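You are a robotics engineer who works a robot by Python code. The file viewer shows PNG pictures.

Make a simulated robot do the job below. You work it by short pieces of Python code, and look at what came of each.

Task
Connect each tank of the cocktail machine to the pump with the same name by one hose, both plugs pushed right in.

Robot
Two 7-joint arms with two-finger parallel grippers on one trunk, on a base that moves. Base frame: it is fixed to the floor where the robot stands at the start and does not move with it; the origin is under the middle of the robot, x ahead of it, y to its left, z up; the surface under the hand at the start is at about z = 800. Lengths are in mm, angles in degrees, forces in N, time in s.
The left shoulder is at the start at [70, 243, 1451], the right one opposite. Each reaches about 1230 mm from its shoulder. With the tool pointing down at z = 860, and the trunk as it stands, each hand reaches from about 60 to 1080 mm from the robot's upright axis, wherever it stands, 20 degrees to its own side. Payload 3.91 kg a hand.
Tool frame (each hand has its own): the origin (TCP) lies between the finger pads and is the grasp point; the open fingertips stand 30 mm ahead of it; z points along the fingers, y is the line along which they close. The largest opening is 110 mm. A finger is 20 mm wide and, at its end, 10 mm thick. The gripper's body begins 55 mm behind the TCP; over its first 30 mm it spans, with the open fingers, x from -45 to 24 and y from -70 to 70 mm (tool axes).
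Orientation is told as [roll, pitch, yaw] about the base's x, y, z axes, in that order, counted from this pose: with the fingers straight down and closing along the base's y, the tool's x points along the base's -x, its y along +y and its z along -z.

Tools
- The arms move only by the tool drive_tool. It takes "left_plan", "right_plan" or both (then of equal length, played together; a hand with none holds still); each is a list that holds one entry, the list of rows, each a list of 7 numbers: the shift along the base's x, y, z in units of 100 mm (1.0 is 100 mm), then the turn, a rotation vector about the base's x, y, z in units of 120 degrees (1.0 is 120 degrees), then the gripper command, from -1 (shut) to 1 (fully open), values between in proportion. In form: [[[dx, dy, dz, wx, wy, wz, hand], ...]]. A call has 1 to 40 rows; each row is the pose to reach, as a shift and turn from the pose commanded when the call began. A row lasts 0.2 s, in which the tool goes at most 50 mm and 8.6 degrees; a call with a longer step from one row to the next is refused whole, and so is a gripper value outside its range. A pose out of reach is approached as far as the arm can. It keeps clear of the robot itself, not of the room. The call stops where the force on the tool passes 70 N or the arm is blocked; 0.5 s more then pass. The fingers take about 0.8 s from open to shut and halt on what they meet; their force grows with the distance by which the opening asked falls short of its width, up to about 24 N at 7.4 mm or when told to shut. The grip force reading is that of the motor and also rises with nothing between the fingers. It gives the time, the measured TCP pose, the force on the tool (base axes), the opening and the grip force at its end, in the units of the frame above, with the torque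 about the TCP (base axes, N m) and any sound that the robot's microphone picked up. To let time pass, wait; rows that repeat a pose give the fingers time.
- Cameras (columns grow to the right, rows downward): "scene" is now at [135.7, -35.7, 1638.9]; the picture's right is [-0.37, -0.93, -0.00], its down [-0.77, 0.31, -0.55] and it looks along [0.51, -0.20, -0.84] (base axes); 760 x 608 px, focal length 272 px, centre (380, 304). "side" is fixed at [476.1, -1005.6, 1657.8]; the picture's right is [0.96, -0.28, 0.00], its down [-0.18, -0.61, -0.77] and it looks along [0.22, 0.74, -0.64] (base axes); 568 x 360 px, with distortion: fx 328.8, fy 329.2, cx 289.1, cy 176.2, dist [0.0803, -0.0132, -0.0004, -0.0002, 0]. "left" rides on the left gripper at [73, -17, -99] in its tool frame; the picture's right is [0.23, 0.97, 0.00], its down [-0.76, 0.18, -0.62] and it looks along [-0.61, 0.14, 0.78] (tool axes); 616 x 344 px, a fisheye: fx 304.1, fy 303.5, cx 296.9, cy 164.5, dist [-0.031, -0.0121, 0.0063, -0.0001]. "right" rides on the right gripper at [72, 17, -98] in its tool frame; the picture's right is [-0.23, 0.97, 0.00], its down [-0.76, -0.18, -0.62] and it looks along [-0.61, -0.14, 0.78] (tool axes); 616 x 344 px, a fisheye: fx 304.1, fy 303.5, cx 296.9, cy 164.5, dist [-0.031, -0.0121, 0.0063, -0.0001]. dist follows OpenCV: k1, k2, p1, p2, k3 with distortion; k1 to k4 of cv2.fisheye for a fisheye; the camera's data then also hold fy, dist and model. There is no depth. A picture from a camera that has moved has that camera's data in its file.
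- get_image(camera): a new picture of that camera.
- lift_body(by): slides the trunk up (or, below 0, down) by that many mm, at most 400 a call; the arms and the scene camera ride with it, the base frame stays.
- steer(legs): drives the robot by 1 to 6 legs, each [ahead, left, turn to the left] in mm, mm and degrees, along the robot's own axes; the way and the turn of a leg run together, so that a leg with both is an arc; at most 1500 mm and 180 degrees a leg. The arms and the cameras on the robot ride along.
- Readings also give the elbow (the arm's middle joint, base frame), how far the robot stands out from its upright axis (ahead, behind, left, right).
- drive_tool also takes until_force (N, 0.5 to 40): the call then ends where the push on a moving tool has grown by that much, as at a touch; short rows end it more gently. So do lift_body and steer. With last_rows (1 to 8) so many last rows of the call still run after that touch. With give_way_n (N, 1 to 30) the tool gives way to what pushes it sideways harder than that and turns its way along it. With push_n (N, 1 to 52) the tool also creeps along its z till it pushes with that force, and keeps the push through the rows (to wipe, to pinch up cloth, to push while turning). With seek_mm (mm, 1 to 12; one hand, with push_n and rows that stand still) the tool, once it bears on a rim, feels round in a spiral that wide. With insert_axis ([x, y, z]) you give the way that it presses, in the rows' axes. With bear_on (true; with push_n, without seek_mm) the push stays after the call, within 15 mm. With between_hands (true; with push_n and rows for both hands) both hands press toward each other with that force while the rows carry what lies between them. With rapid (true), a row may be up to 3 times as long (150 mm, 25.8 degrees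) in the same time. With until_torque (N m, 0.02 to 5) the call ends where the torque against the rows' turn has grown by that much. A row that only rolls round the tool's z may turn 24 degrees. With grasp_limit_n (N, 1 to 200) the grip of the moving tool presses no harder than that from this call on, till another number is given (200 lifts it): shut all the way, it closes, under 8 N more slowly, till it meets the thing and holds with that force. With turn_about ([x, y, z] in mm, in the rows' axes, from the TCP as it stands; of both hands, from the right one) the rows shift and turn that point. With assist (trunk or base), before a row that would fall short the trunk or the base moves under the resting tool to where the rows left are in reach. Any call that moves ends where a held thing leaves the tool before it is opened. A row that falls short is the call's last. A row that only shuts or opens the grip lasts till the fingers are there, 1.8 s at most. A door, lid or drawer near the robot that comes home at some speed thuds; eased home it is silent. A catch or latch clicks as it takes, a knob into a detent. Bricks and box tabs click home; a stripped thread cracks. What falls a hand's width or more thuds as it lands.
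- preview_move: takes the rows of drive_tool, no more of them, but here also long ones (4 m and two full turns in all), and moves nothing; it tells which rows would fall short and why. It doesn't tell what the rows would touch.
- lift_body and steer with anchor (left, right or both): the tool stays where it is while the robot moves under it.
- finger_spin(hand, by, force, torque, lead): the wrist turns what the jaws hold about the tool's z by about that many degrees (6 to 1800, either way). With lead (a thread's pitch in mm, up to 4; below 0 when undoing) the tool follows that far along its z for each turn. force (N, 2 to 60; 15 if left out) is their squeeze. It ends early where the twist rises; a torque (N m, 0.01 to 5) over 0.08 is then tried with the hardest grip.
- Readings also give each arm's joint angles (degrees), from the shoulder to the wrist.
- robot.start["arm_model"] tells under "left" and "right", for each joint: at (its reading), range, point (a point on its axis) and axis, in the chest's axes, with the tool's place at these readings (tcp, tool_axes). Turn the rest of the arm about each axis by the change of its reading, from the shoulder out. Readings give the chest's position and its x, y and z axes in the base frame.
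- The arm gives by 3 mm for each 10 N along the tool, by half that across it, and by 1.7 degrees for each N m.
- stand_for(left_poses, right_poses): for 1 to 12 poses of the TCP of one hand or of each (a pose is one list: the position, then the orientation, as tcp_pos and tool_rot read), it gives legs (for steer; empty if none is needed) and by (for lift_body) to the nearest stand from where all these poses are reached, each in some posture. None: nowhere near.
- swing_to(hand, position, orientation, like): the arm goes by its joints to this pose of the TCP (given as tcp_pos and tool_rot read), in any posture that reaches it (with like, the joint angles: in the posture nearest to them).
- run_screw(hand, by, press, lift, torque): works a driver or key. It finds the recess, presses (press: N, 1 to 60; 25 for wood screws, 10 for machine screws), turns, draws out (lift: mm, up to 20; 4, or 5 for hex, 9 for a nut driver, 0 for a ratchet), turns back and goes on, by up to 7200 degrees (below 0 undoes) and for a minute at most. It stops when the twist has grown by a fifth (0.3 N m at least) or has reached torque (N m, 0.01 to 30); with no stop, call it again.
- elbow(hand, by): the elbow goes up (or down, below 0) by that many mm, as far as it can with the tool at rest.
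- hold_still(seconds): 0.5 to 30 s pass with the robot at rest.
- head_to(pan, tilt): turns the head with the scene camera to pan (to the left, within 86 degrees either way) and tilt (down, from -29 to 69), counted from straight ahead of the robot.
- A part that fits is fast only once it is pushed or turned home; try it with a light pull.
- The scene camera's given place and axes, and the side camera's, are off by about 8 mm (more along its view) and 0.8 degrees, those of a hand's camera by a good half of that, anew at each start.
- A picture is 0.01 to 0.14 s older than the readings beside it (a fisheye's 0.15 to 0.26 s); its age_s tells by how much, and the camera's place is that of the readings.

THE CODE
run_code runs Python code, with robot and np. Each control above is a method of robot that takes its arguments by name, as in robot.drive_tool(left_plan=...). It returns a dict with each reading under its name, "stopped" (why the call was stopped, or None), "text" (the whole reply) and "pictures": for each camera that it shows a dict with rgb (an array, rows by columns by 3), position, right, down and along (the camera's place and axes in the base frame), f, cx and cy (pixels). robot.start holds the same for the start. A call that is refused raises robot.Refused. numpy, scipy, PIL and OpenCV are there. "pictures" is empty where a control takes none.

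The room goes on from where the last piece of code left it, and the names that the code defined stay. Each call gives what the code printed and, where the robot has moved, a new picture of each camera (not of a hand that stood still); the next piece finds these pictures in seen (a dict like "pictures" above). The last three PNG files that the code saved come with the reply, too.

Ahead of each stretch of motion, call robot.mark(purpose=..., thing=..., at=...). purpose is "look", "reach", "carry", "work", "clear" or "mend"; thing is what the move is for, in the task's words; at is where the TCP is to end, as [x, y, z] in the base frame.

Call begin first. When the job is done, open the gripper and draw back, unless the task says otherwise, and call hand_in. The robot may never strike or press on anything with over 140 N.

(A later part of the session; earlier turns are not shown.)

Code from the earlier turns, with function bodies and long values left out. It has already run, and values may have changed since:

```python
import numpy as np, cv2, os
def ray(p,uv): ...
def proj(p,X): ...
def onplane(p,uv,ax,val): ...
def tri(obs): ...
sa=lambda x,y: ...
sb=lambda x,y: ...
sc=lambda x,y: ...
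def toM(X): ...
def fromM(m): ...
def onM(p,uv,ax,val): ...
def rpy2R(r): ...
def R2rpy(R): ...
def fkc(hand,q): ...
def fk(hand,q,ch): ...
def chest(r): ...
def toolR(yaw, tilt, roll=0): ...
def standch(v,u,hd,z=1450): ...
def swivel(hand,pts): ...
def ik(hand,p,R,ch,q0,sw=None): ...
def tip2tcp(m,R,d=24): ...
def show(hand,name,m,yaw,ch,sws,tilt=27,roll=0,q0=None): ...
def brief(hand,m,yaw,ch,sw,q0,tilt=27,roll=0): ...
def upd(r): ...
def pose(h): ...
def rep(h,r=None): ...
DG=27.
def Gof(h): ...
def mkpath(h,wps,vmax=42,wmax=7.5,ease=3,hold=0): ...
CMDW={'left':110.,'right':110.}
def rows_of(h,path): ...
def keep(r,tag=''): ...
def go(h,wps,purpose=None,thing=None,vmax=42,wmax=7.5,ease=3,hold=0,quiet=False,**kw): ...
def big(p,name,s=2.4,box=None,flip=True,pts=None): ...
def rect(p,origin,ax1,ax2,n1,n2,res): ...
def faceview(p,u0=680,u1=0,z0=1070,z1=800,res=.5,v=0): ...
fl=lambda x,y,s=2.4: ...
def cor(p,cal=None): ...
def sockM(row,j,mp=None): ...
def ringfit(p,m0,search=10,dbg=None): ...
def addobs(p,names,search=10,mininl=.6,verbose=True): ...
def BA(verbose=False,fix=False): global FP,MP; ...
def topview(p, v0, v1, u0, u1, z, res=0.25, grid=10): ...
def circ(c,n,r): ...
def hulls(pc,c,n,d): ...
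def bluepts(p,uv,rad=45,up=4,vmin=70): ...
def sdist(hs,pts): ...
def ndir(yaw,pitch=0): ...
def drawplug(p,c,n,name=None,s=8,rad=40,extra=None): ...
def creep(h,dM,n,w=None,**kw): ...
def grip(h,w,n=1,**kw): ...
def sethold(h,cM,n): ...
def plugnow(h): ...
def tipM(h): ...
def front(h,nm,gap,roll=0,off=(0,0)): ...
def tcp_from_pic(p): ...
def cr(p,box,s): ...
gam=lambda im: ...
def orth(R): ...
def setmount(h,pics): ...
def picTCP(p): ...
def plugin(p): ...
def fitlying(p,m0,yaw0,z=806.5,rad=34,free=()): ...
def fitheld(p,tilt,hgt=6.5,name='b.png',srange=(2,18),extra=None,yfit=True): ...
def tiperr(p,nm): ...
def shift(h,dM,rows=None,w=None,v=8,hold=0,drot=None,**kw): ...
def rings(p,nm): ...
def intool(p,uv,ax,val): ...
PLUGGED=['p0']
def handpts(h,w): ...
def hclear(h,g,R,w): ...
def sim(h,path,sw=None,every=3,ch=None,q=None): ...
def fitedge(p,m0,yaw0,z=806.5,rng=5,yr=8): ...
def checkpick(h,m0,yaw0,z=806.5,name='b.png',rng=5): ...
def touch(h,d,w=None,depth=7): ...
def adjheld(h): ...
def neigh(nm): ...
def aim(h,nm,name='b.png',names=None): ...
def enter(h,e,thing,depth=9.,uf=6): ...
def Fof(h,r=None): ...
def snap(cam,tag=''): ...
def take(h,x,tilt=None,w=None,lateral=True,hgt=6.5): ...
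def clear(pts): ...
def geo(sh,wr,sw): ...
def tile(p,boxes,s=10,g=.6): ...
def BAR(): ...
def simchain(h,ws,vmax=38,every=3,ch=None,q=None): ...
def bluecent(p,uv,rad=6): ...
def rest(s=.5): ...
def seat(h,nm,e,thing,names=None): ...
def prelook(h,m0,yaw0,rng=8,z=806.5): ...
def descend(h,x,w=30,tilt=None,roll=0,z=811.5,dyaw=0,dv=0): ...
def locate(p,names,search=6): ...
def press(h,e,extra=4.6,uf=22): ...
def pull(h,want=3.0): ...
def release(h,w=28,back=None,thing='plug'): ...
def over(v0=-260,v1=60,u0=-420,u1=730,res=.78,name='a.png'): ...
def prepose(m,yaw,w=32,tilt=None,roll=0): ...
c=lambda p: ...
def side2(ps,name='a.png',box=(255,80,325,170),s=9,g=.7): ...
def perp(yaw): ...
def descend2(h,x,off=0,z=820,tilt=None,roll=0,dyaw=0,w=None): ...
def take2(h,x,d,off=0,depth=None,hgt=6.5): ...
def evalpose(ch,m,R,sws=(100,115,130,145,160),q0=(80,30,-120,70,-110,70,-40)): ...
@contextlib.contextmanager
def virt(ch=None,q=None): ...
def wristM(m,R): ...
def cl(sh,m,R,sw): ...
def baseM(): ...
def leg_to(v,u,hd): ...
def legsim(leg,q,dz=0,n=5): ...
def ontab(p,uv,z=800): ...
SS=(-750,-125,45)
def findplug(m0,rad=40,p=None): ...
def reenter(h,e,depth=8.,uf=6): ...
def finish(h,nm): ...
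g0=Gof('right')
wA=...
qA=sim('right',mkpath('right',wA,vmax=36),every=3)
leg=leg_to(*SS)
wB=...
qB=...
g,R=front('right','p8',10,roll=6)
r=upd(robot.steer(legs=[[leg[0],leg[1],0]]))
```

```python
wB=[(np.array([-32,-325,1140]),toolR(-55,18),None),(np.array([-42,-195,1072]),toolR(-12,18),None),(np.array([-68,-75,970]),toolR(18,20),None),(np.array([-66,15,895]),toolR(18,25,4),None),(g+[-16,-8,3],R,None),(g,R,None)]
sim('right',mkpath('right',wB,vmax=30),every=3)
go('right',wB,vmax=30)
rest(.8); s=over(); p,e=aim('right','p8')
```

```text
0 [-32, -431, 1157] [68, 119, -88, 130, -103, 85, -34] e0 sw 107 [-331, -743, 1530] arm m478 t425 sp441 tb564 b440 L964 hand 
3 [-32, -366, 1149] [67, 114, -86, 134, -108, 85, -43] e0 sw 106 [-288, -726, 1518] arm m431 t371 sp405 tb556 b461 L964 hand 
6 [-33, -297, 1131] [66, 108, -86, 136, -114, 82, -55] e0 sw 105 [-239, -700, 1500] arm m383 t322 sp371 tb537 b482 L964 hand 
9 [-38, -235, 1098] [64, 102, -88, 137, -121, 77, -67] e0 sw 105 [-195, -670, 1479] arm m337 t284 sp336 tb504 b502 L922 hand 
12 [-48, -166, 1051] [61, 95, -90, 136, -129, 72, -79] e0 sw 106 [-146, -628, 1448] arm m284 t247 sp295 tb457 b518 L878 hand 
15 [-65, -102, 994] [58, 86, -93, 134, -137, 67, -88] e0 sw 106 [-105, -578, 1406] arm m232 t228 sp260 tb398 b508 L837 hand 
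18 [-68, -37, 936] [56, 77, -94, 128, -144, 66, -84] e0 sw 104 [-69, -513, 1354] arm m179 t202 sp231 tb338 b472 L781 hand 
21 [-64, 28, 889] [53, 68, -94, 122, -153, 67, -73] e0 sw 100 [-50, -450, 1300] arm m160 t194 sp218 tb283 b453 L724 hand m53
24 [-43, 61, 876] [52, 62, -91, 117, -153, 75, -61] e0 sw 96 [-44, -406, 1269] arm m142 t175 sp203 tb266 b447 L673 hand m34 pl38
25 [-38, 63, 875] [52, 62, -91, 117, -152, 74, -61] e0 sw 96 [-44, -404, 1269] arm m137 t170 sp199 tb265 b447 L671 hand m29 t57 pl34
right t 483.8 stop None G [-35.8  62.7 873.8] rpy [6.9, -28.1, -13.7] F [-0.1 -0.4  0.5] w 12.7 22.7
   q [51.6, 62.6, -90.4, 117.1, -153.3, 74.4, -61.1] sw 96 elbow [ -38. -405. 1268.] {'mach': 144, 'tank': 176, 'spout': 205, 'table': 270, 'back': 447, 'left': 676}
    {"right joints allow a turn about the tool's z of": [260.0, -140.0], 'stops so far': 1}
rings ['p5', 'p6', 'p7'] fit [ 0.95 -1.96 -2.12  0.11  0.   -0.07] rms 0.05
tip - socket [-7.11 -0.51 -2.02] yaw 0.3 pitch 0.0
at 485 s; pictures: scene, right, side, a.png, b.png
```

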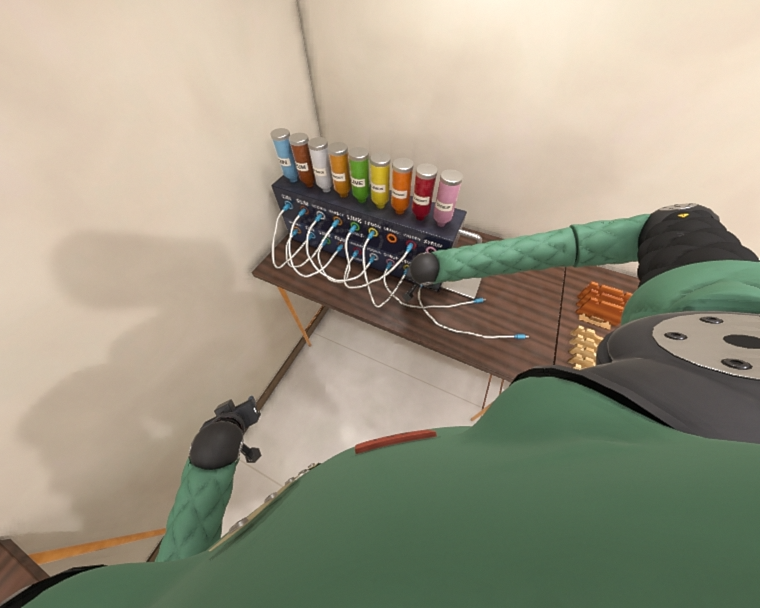

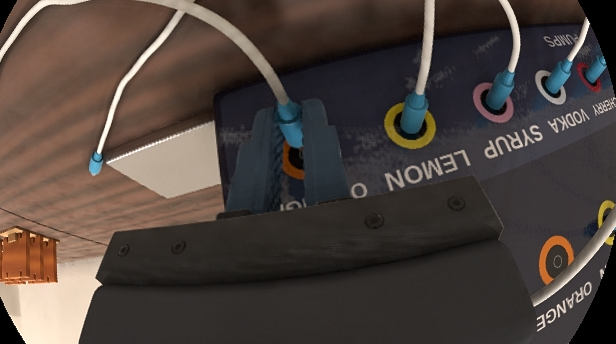

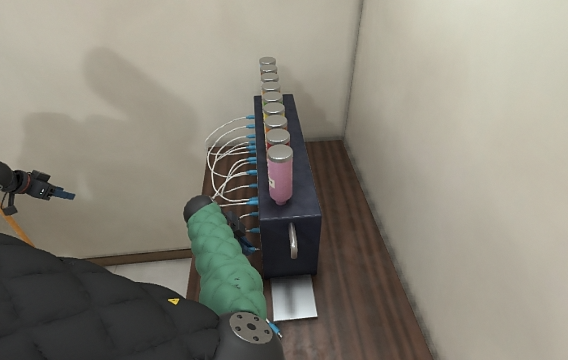

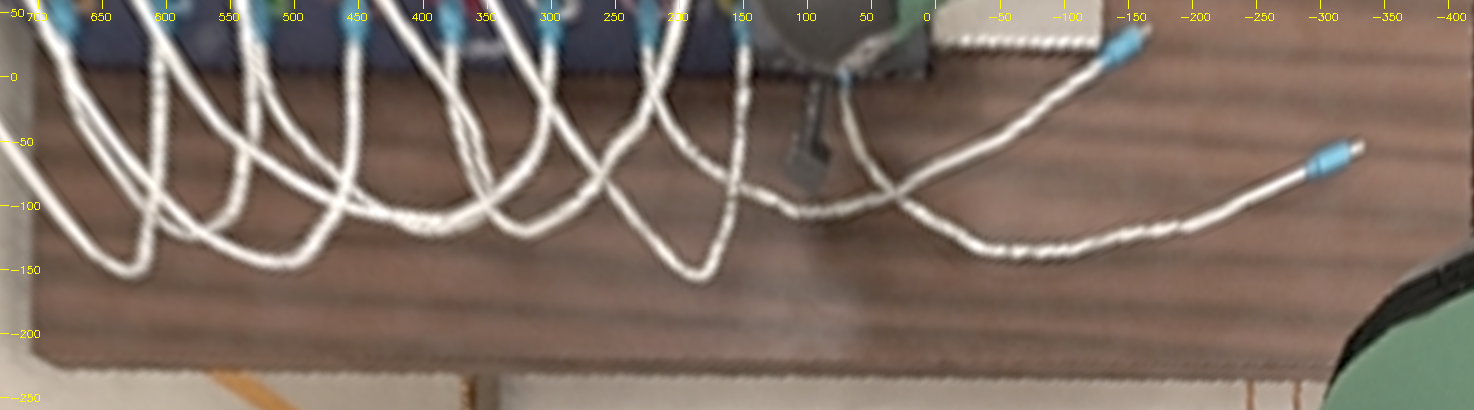

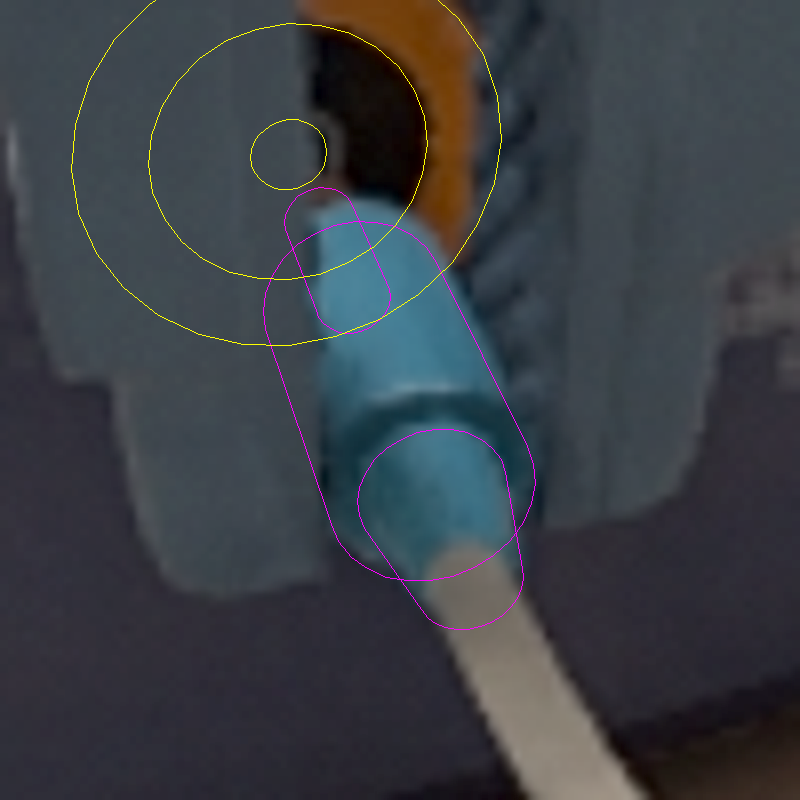

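```python
ok=seat('right','p8',e,'ORANGE pump plug'); print(ok)
```

```text
right t 487.5 stop stopped in row 10 (right hand): the force on the tool changed by as much as was asked; the commanded pose now lies on the row's line, as far along as the tool got G [-21.5  63.7 875. ] rpy [6.6, -27.9, -14.0] F [-0.5 -1.2 -1.1] w 12.8 22.4
   q [52.0, 62.8, -90.0, 115.9, -152.1, 73.6, -62.3] sw 96 elbow [ -36. -406. 1269.] {'mach': 133, 'tank': 164, 'spout': 196, 'table': 272, 'back': 447, 'left': 675}
    {"right joints allow a turn about the tool's z of": [260.0, -130.0], 'stops so far': 1, 'stopped in row 10 (right hand)': "the force on the tool changed by as much as was asked; the commanded pose now lies on the row's line, as far along as the tool got"}
rings ['p5', 'p6', 'p7'] fit [ 0.13 -1.28 -2.02  0.1  -0.   -0.04] rms 0.05
tip - socket [ 6.28  0.13 -0.69] yaw 0.0 pitch -0.1
right t 490.1 stop None G [-15.3  62.1 874.5] rpy [6.6, -27.1, -13.5] F [-16.1  -1.4  -0.5] w 12.8 23.0
   q [52.3, 63.1, -89.7, 115.1, -150.6, 72.2, -63.7] sw 97 elbow [ -36. -410. 1274.] {'mach': 126, 'tank': 156, 'spout': 191, 'table': 276, 'back': 448, 'left': 675}
    {"right joints allow a turn about the tool's z of": [260.0, -130.0], 'heard': 'snap', 'stops so far': 1}
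right t 491.2 stop None G [-15.4  62.2 874.3] rpy [6.8, -28.2, -13.8] F [4.3 0.9 1.4] w 12.8 22.7
   q [52.0, 63.0, -89.8, 115.6, -152.4, 73.1, -62.7] sw 97 elbow [ -38. -407. 1272.] {'mach': 129, 'tank': 160, 'spout': 193, 'table': 272, 'back': 447, 'left': 674}
    {'left_mean force': [-0.28, 0.32, 0.24], 'right_mean force': [3.18, -0.45, 1.82], "right joints allow a turn about the tool's z of": [260.0, -130.0], 'stops so far': 1}
rings ['p5', 'p6', 'p7'] fit [ 0.97 -1.96 -2.65  0.09 -0.   -0.09] rms 0.04
tip - socket [12.84  0.02 -0.29] yaw 0.3 pitch 0.3
True
at 491 s; pictures: scene, right, side, b.png
```

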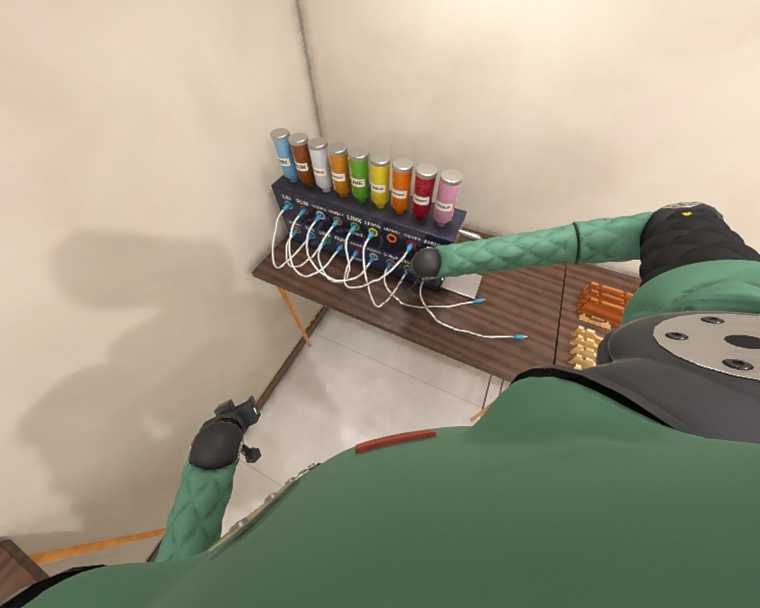

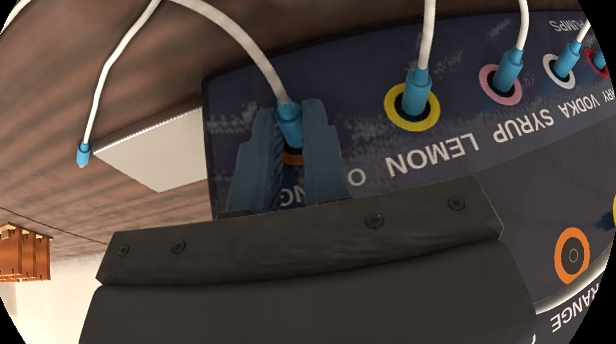

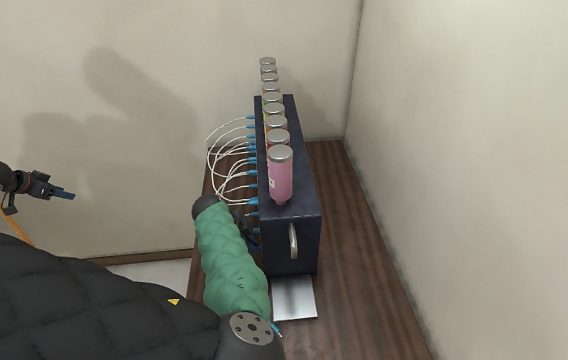

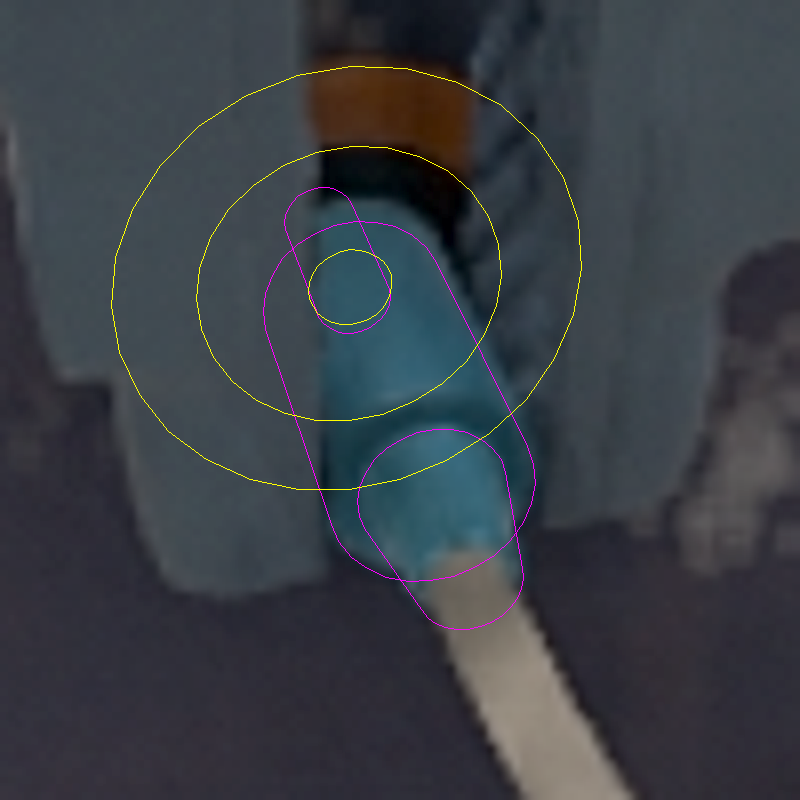

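```python
m,yaw=findplug((-63,-305)); assert -85<yaw<-50
release('right',26,thing='ORANGE pump plug'); PLUGGED.append('p8'); g0=Gof('right')
w=[(g0+[-22,-7,36],None,None),(np.array([-72,-90,935]),toolR(-25,27,2),30),prepose(m,yaw,w=30)]
qq=sim('right',mkpath('right',w),every=2)
go('right',w,'reach','ORANGE hose (tank plug)')
p,x=prelook('right',m,yaw)
```

```text
plug at [ -66.7 -306.1] yaw -62 size [3.9 8.7]
right t 492.0 stop None G [-15.6  62.8 874. ] rpy [6.8, -28.2, -13.8] F [ 0.2 -0.4 -0.1] w 26.3 0.1
   q [51.9, 63.0, -89.8, 115.5, -152.4, 73.0, -62.7] sw 97 elbow [ -38. -407. 1272.] {'mach': 129, 'tank': 160, 'spout': 193, 'table': 271, 'back': 448, 'left': 675}
0 [-20, 63, 881] [52, 63, -90, 116, -151, 74, -63] e0 sw 97 [-41, -410, 1276] arm m124 t154 sp188 tb271 b444 L671 hand m11 t39 pl4
2 [-52, 29, 922] [53, 67, -89, 124, -150, 79, -59] e0 sw 96 [-45, -438, 1296] arm m166 t188 sp228 tb313 b448 L697 hand m41 pl42
4 [-68, -54, 934] [51, 73, -88, 129, -146, 85, -48] e0 sw 99 [-60, -484, 1321] arm m185 t210 sp246 tb327 b463 L747 hand 
6 [-75, -137, 930] [48, 79, -89, 130, -143, 87, -37] e0 sw 105 [-79, -529, 1349] arm m196 t228 sp242 tb324 b482 L801 hand 
8 [-79, -215, 903] [45, 83, -90, 129, -140, 84, -26] e0 sw 112 [-97, -561, 1371] arm m210 t250 sp226 tb295 b500 L856 hand 
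10 [-80, -274, 868] [42, 85, -92, 125, -138, 80, -17] e0 sw 118 [-106, -576, 1381] arm m230 t273 sp220 tb260 b509 L901 hand 
11 [-80, -281, 864] [41, 85, -93, 124, -137, 79, -16] e0 sw 119 [-107, -577, 1381] arm m233 t276 sp220 tb255 b510 L906 hand z56
right t 494.9 stop None G [ -82.1 -280.5  866.2] rpy [-0.2, -27.7, -71.7] F [ 0.  -0.1  0.1] w 29.5 0.0
   q [37.3, 85.1, -88.5, 124.7, -137.7, 79.7, -15.8] sw 119 elbow [-102. -577. 1377.] {'mach': 242, 'tank': 285, 'spout': 232, 'table': 264, 'back': 514, 'left': 910}
    {"right joints allow a turn about the tool's z of": [190.0, -150.0], 'stops so far': 1}
plug [ -65.  -304.3  -67. ] score 2.14
at 495 s; pictures: scene, right, side, b.png, a.png
```

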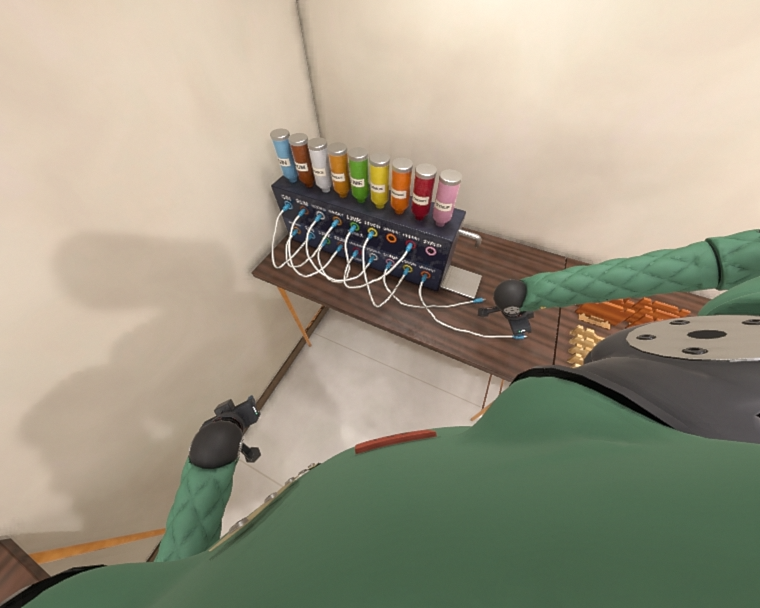

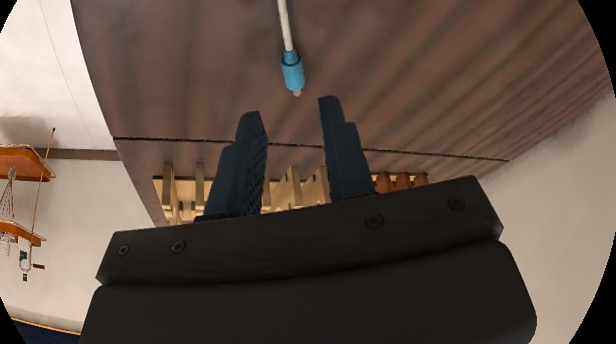

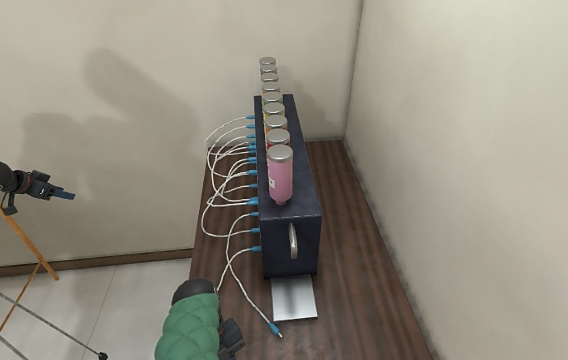

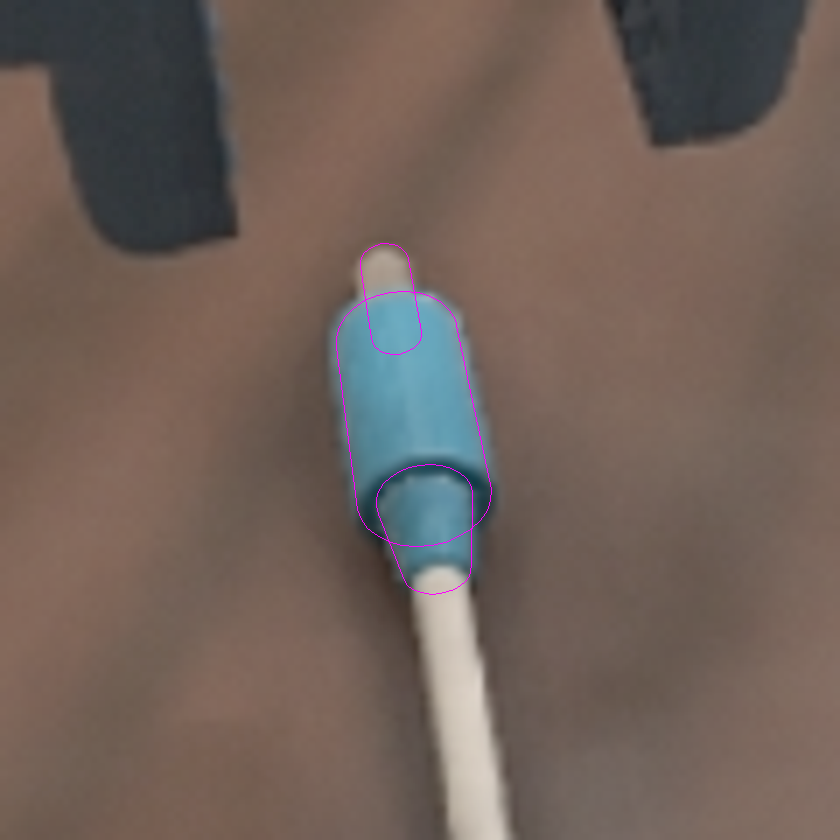

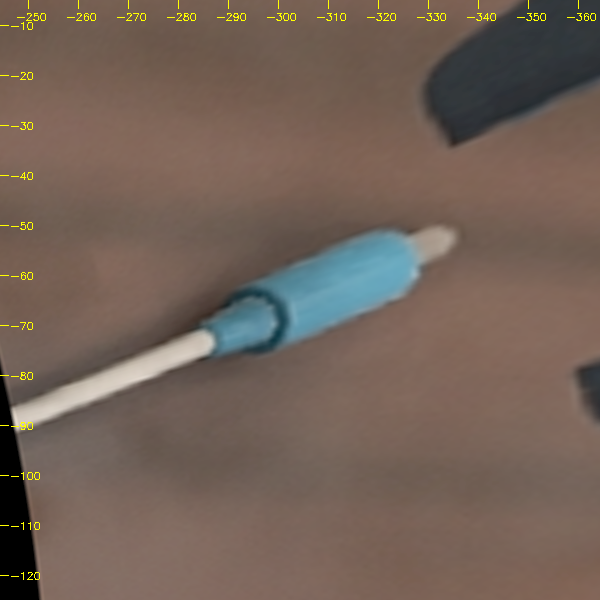

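```python
descend('right',x); rest(); q=take('right',x)
g0=Gof('right'); g,R=front('right','t6',10)
w=[(g0+[-3,8,40],None,None),(np.array([-100,-180,980]),toolR(-52,22),None),(np.array([-115,0,1060]),toolR(-30,21),None),(np.array([-100,150,1058]),toolR(-8,25),None),(g+[-24,-3,10],R,None),(g,R,None)]
sim('right',mkpath('right',w,vmax=34),every=2);
```

```text
plug [ -66.1 -303.4  -67.1] score 1.66
needed shift [-0.1 -2.6  0. ] along 2.4 yaw diff -0.1 G [ -66.7 -299.3  810.2]
right t 499.1 stop stopped in row 6 (right hand): the force on the tool changed by as much as was asked; the commanded pose now lies on the row's line, as far along as the tool got G [ -67.8 -301.6  807.3] rpy [-0.1, -28.0, -76.8] F [ 1.1  0.1 -0.8] w 29.5 0.0
   q [38.2, 82.1, -93.2, 117.4, -137.1, 75.1, -12.0] sw 123 elbow [ -98. -561. 1356.] {'mach': 243, 'tank': 285, 'spout': 219, 'table': 206, 'back': 507, 'left': 926}
right t 500.7 stop None G [ -69.9 -302.1  807.4] rpy [-0.1, -28.0, -76.8] F [-0.8  1.3  2.1] w 12.7 23.7
   q [38.1, 82.1, -93.2, 117.4, -137.2, 75.0, -12.0] sw 123 elbow [ -98. -561. 1356.] {'mach': 244, 'tank': 286, 'spout': 220, 'table': 206, 'back': 507, 'left': 926}
    {'left_mean force': [0.04, 0.06, 0.13], 'right_mean force': [0.76, 0.26, 1.62], "right joints allow a turn about the tool's z of": [180.0, -160.0], 'stops so far': 1}
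held s 11.25 dy -1.0 score 8.36 [-3.  -1.  29.5]
0 [-68, -298, 816] [38, 82, -93, 118, -136, 76, -13] e0 sw 122 [-102, -567, 1359] arm m232 t274 sp207 tb208 b505 L919 hand z8
2 [-73, -284, 866] [41, 85, -91, 123, -134, 79, -14] e0 sw 118 [-107, -579, 1382] arm m224 t266 sp206 tb258 b510 L906 hand z58
4 [-84, -248, 919] [44, 87, -89, 129, -132, 83, -18] e0 sw 113 [-110, -585, 1397] arm m219 t255 sp222 tb315 b513 L881 hand 
6 [-96, -201, 964] [47, 86, -86, 133, -130, 86, -23] e0 sw 108 [-106, -579, 1397] arm m226 t243 sp250 tb364 b509 L848 hand 
8 [-104, -148, 1002] [50, 83, -83, 136, -128, 91, -27] e0 sw 101 [-90, -555, 1382] arm m235 t227 sp280 tb404 b493 L803 hand 
10 [-111, -91, 1035] [54, 78, -81, 137, -125, 96, -31] e0 sw 95 [-68, -517, 1361] arm m253 t217 sp310 tb437 b471 L754 hand 
12 [-114, -29, 1057] [57, 71, -80, 135, -124, 100, -36] e0 sw 91 [-45, -464, 1338] arm m271 t215 sp323 tb460 b448 L700 hand 
14 [-114, 38, 1060] [60, 64, -80, 132, -125, 102, -43] e0 sw 87 [-27, -403, 1316] arm m268 t203 sp313 tb462 b430 L644 hand 
16 [-108, 105, 1059] [62, 58, -82, 128, -128, 102, -51] e0 sw 85 [-16, -342, 1302] arm m257 t185 sp298 tb459 b419 L589 hand 
18 [-93, 168, 1050] [65, 52, -84, 122, -133, 99, -60] e0 sw 85 [-11, -291, 1295] arm m240 t163 sp281 tb445 b414 L539 hand 
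20 [-58, 200, 1005] [64, 50, -87, 115, -138, 93, -66] e0 sw 86 [-13, -272, 1282] arm m202 t137 sp253 tb397 b416 L514 hand m51 pl54
22 [-34, 203, 995] [64, 50, -87, 112, -138, 91, -68] e0 sw 87 [-13, -275, 1282] arm m188 t124 sp243 tb387 b416 L511 hand m27 t55 pl50
at 501 s; pictures: scene, right, side, a.png, b.png
```

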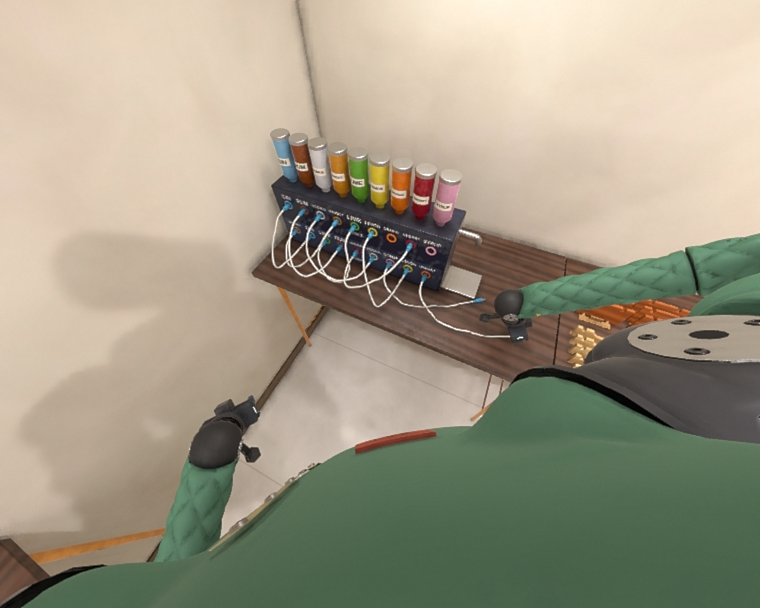

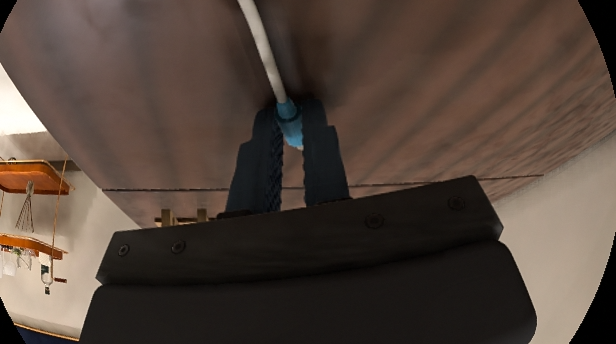

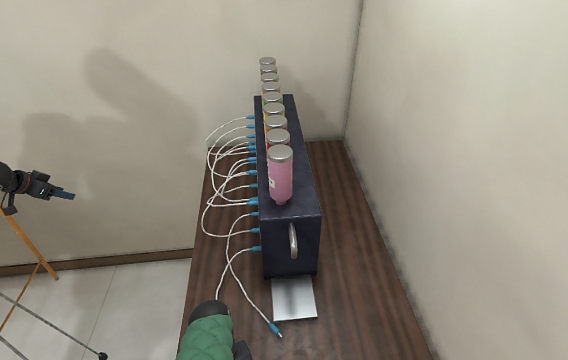

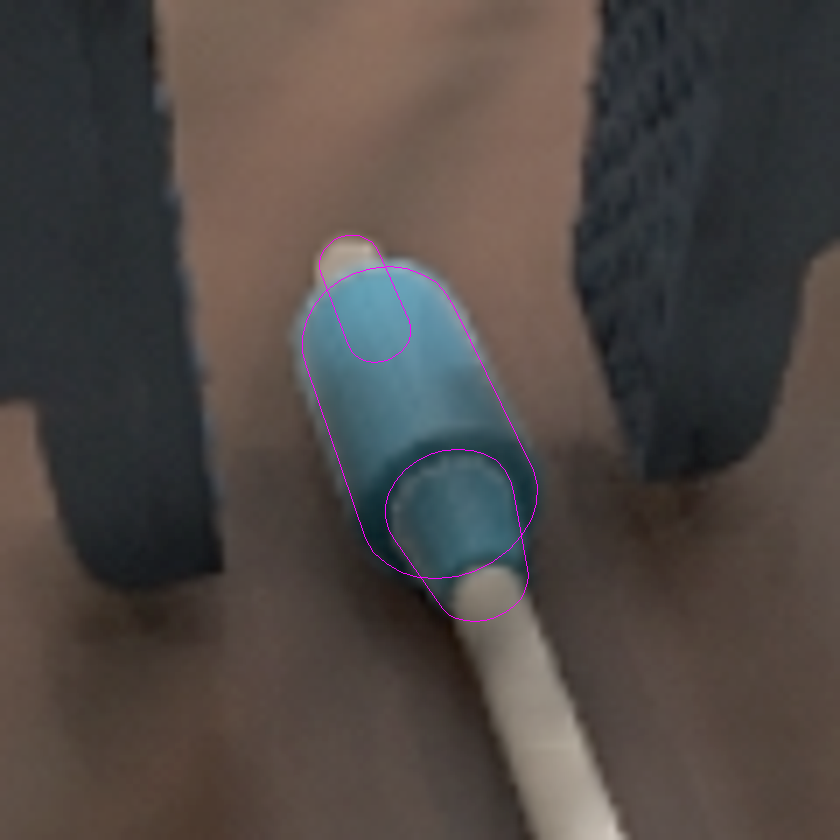

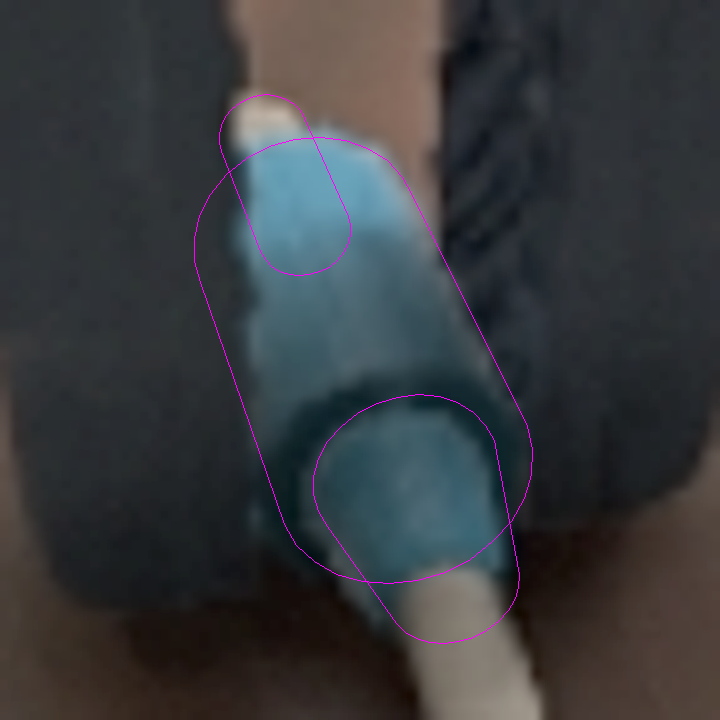

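```python
go('right',w,'carry','ORANGE hose (tank plug)',vmax=34)
rest(.8); s=over(); p,e=aim('right','t6')
```

```text
right t 505.7 stop None G [-35.1 198.9 994.2] rpy [0.3, -28.1, -10.9] F [-0.6  0.6  0.3] w 12.7 23.5
   q [62.8, 50.7, -85.6, 113.2, -139.1, 91.4, -68.1] sw 86 elbow [ -11. -280. 1278.] {'mach': 196, 'tank': 134, 'spout': 249, 'table': 392, 'back': 420, 'left': 520}
    {"right joints allow a turn about the tool's z of": [270.0, -130.0], 'stops so far': 1}
rings ['p6', 'p7', 't3', 't4', 't5', 't7', 't8'] fit [ 1.31 -1.41 -1.4   0.18 -0.08  0.04] rms 0.06
tip - socket [-9.19 -3.54 -2.25] yaw 0.0 pitch 0.2
at 506 s; pictures: scene, right, side, a.png, b.png
```

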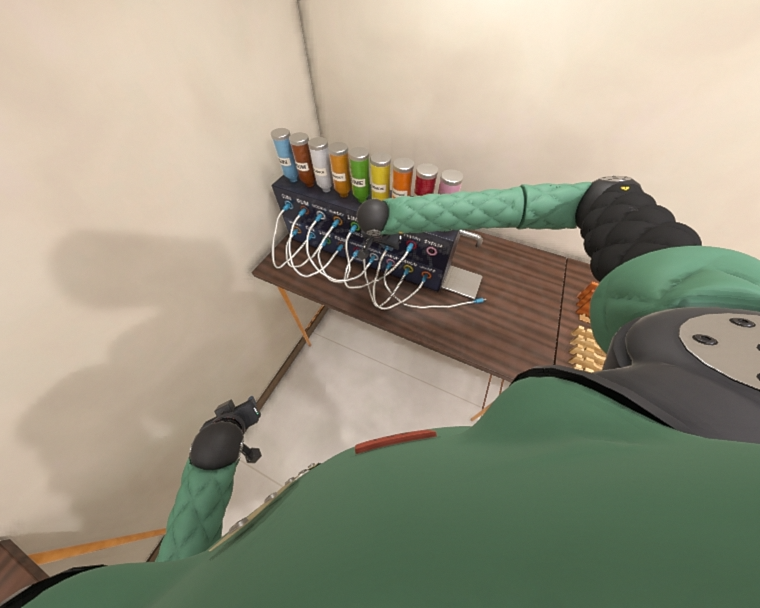

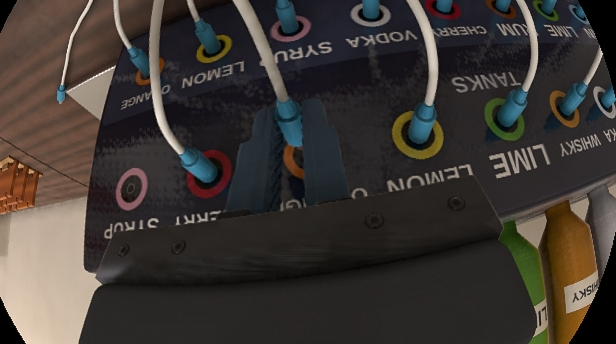

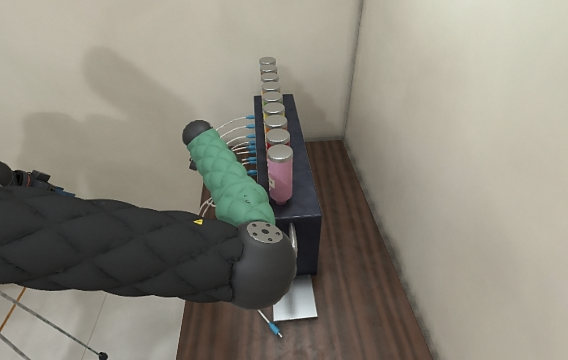

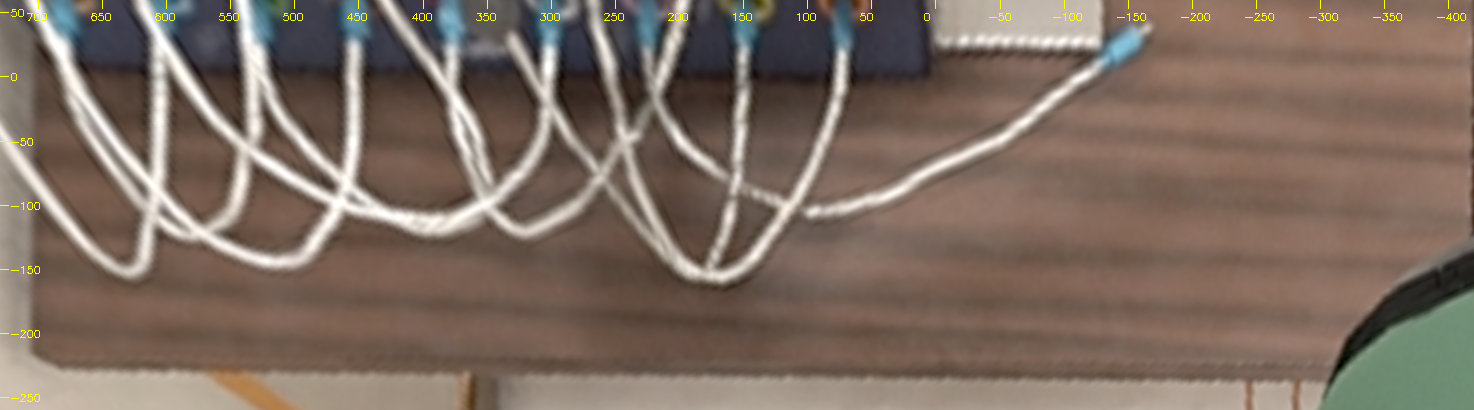

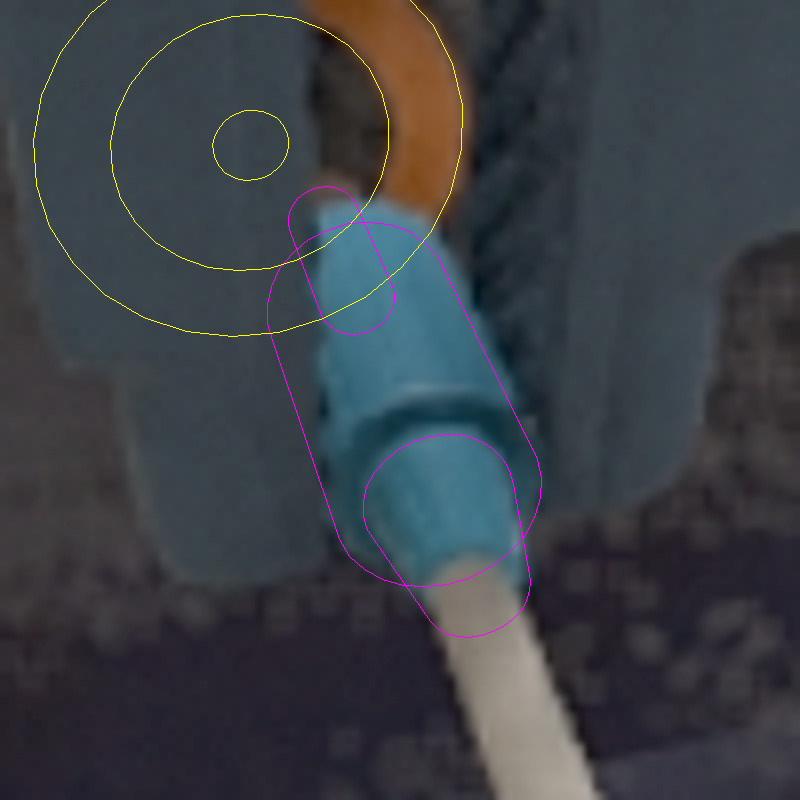

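```python
ok=seat('right','t6',e,'ORANGE tank plug'); print(ok)
```

```text
right t 508.7 stop None G [-21.  202.7 994.8] rpy [0.3, -28.0, -10.8] F [-4.1  0.4  1. ] w 12.7 24.1
   q [63.2, 50.9, -85.3, 111.7, -138.5, 90.4, -69.5] sw 87 elbow [ -10. -277. 1276.] {'mach': 192, 'tank': 125, 'spout': 247, 'table': 395, 'back': 419, 'left': 517}
    {"right joints allow a turn about the tool's z of": [270.0, -120.0], 'stops so far': 1}
rings ['p6', 'p7', 't3', 't4', 't5', 't7', 't8'] fit [ 0.05 -1.88 -1.47 -0.04  0.06  0.12] rms 0.05
tip - socket [ 4.52 -0.08 -0.65] yaw -0.0 pitch 0.2
right t 511.3 stop None G [-10.9 203.5 994.8] rpy [0.2, -27.4, -10.7] F [-15.   -1.5  -0.4] w 12.8 23.9
   q [63.3, 51.1, -85.1, 110.6, -137.8, 89.5, -70.6] sw 87 elbow [  -8. -281. 1282.] {'mach': 187, 'tank': 120, 'spout': 245, 'table': 395, 'back': 422, 'left': 516}
    {"right joints allow a turn about the tool's z of": [270.0, -110.0], 'heard': 'snap', 'stops so far': 1}
right t 512.4 stop None G [-10.8 203.6 994.5] rpy [0.3, -28.3, -10.9] F [ 3.3 -1.4  2.4] w 12.8 23.6
   q [63.3, 50.9, -85.3, 111.0, -138.7, 90.1, -70.0] sw 87 elbow [ -10. -280. 1278.] {'mach': 187, 'tank': 119, 'spout': 243, 'table': 393, 'back': 418, 'left': 515}
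    {'left_mean force': [-0.12, 0.1, -0.39], 'right_mean force': [1.05, -1.17, 2.31], "right joints allow a turn about the tool's z of": [270.0, -110.0], 'stops so far': 1}
rings ['p7', 't3', 't4', 't5', 't7', 't8'] fit [ 0.91 -1.21 -1.06  0.16 -0.01 -0.06] rms 0.03
tip - socket [13.61  0.13 -0.62] yaw 0.1 pitch 0.4
True
at 512 s; pictures: scene, right, side, b.png
```

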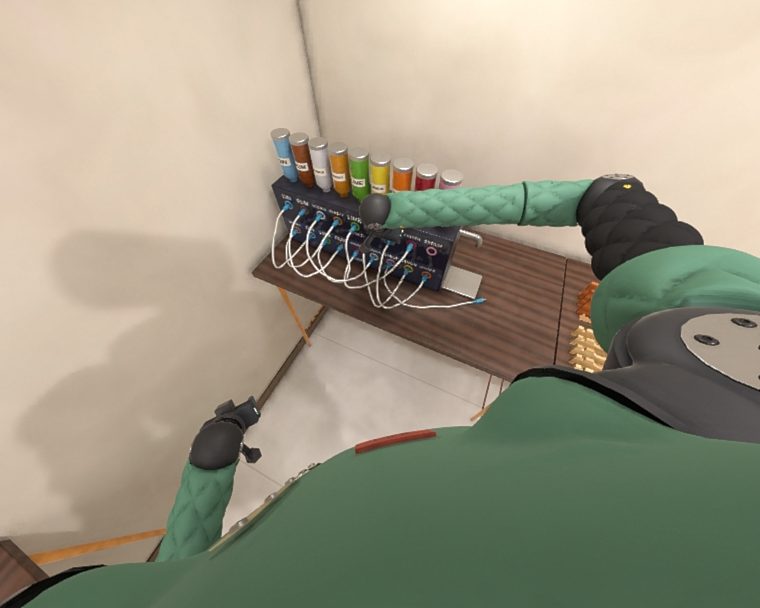

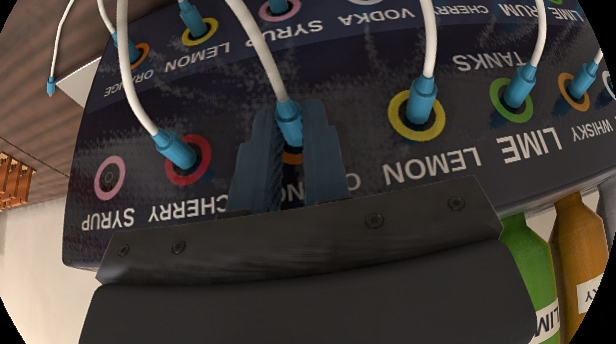

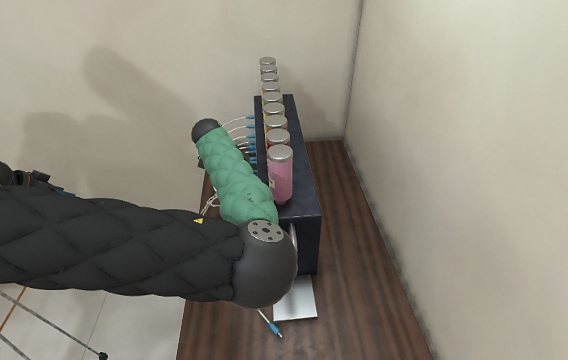

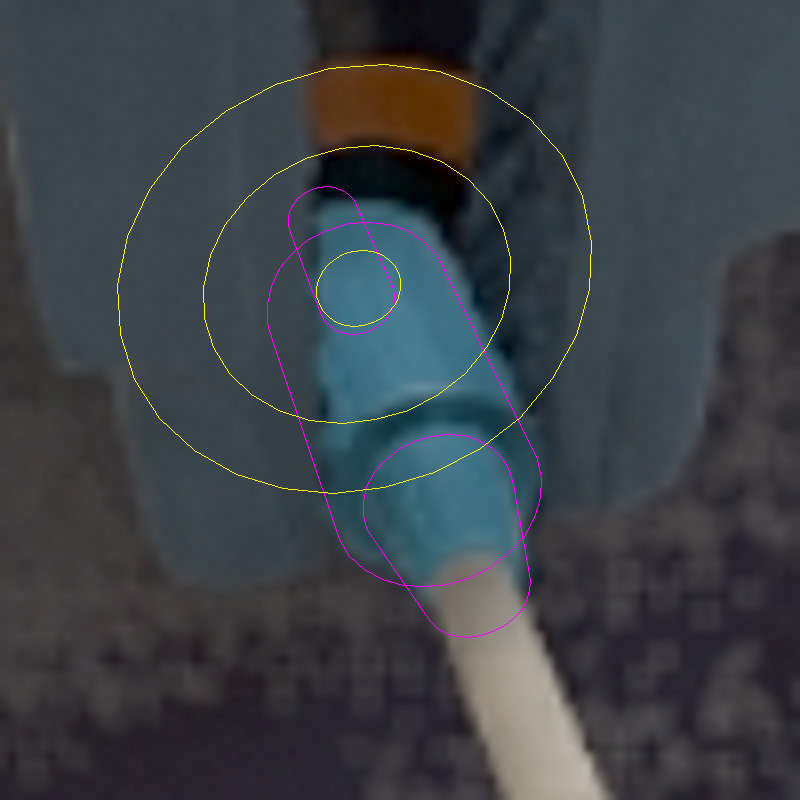

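```python
PLUGGED.append('t6'); m,yaw=findplug((22,-147),rad=22); g0=Gof('right'); CW=CMDW['right']; CMDW['right']=26
w=[(g0+[-24,-2,38],None,None),(np.array([-78,60,1040]),toolR(-18,26),26),(np.array([-55,-95,965]),toolR(-45,27),24),prepose(m,-53,w=22)]
q1=sim('right',mkpath('right',w),every=1)
g,R=front('right','t8',10)
with virt(None,q1):
    w2=[(np.array([m[0]-3,m[1]+2,808]),toolR(-53,28),22)]; q2=sim('right',mkpath('right',w2,vmax=30),every=5)
with virt(None,q2):
    w3=[(Gof('right')+[-15,-3,40],None,None),(np.array([-70,-80,940]),toolR(-35,26),None),(np.array([-85,20,1000]),toolR(-10,27),None),(g+[-24,-6,4],R,None),(g,R,None)]
    q3=sim('right',mkpath('right',w3,vmax=30),every=2)
CMDW['right']=CW
```

```text
plug at [  24.2 -146.2] yaw -53 size [4.5 8.8]
0 [-15, 204, 1002] [64, 51, -85, 112, -138, 91, -70] e0 sw 87 [-11, -278, 1284] arm m182 t113 sp240 tb393 b414 L511 hand m9 t37 pl4
1 [-27, 203, 1023] [65, 51, -84, 114, -137, 93, -69] e0 sw 86 [-9, -277, 1290] arm m203 t121 sp255 tb414 b412 L511 hand m20 t48 pl14
2 [-51, 183, 1037] [64, 52, -84, 118, -136, 96, -66] e0 sw 86 [-9, -289, 1293] arm m220 t139 sp267 tb428 b412 L528 hand m43 pl37
3 [-65, 145, 1039] [63, 55, -83, 122, -134, 98, -61] e0 sw 86 [-12, -317, 1296] arm m227 t154 sp274 tb432 b415 L558 hand m54 pl45
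4 [-73, 106, 1040] [62, 58, -83, 125, -133, 99, -56] e0 sw 87 [-16, -347, 1301] arm m234 t168 sp281 tb434 b419 L589 hand pl47
5 [-78, 66, 1040] [61, 62, -82, 128, -132, 100, -52] e0 sw 88 [-22, -379, 1308] arm m239 t179 sp288 tb435 b425 L621 hand 
6 [-77, 26, 1036] [59, 65, -82, 130, -131, 100, -47] e0 sw 90 [-29, -412, 1317] arm m238 t185 sp290 tb431 b432 L651 hand 
7 [-74, -12, 1023] [57, 69, -82, 130, -131, 100, -42] e0 sw 92 [-39, -441, 1324] arm m227 t186 sp284 tb418 b442 L680 hand m55
8 [-68, -47, 1006] [55, 72, -83, 130, -131, 98, -37] e0 sw 94 [-48, -466, 1330] arm m207 t184 sp269 tb400 b451 L706 hand m56
9 [-61, -79, 983] [53, 74, -84, 129, -131, 97, -33] e0 sw 97 [-56, -485, 1335] arm m183 t176 sp245 tb377 b459 L729 hand m44
10 [-50, -102, 953] [51, 74, -85, 126, -132, 94, -30] e0 sw 99 [-61, -494, 1333] arm m153 t165 sp214 tb346 b464 L745 hand m50
11 [-31, -114, 921] [49, 74, -85, 122, -133, 91, -28] e0 sw 101 [-63, -494, 1327] arm m121 t148 sp179 tb314 b466 L753 hand m40 sp58
12 [-10, -121, 889] [48, 73, -86, 117, -133, 89, -28] e0 sw 102 [-62, -488, 1317] arm m90 t130 sp145 tb281 b465 L757 hand m26 sp36
13 [3, -123, 870] [47, 72, -86, 114, -133, 87, -29] e0 sw 103 [-61, -482, 1309] arm m76 t119 sp127 tb262 b462 L757 hand m21 t53 sp29
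14 [7, -123, 864] [47, 72, -86, 113, -134, 87, -29] e0 sw 103 [-61, -480, 1307] arm m72 t116 sp121 tb255 b457 L757 hand m19 t50 sp27 pl55 z56
0 [-1, -128, 866] [47, 71, -86, 113, -134, 86, -29] e0 sw 104 [-64, -480, 1307] arm m81 t124 sp129 tb258 b465 L761 hand m26 t58 sp33 z58
4 [21, -144, 808] [45, 69, -88, 106, -136, 80, -30] e0 sw 107 [-66, -471, 1288] arm m77 t120 sp105 tb200 b443 L778 hand m24 t58 sp42 pl46 z0
0 [19, -145, 814] [45, 70, -88, 107, -136, 81, -30] e0 sw 107 [-66, -474, 1291] arm m79 t122 sp107 tb205 b445 L779 hand m26 sp38 pl50 z6
2 [1, -147, 857] [46, 73, -87, 112, -135, 84, -29] e0 sw 106 [-68, -491, 1312] arm m92 t136 sp126 tb248 b463 L780 hand m39 sp36 z49
4 [-35, -125, 897] [48, 74, -87, 120, -135, 87, -31] e0 sw 103 [-68, -495, 1322] arm m123 t161 sp176 tb290 b471 L768 hand m53
6 [-66, -89, 932] [50, 73, -87, 125, -137, 90, -36] e0 sw 99 [-62, -485, 1322] arm m164 t188 sp226 tb327 b465 L746 hand m55
8 [-79, -45, 970] [53, 71, -86, 129, -138, 92, -44] e0 sw 96 [-53, -465, 1321] arm m200 t203 sp262 tb365 b456 L718 hand 
10 [-85, 8, 999] [57, 68, -86, 130, -139, 93, -55] e0 sw 93 [-41, -434, 1316] arm m225 t207 sp282 tb392 b444 L685 hand 
12 [-59, 57, 999] [59, 65, -87, 126, -142, 88, -67] e0 sw 92 [-33, -409, 1313] arm m210 t182 sp268 tb391 b436 L656 hand m50 pl48
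14 [-36, 63, 995] [59, 65, -87, 123, -141, 86, -69] e0 sw 92 [-32, -408, 1315] arm m192 t162 sp253 tb387 b435 L651 hand m27 t55 pl38
at 512 s; pictures: none, as the robot has not moved
```

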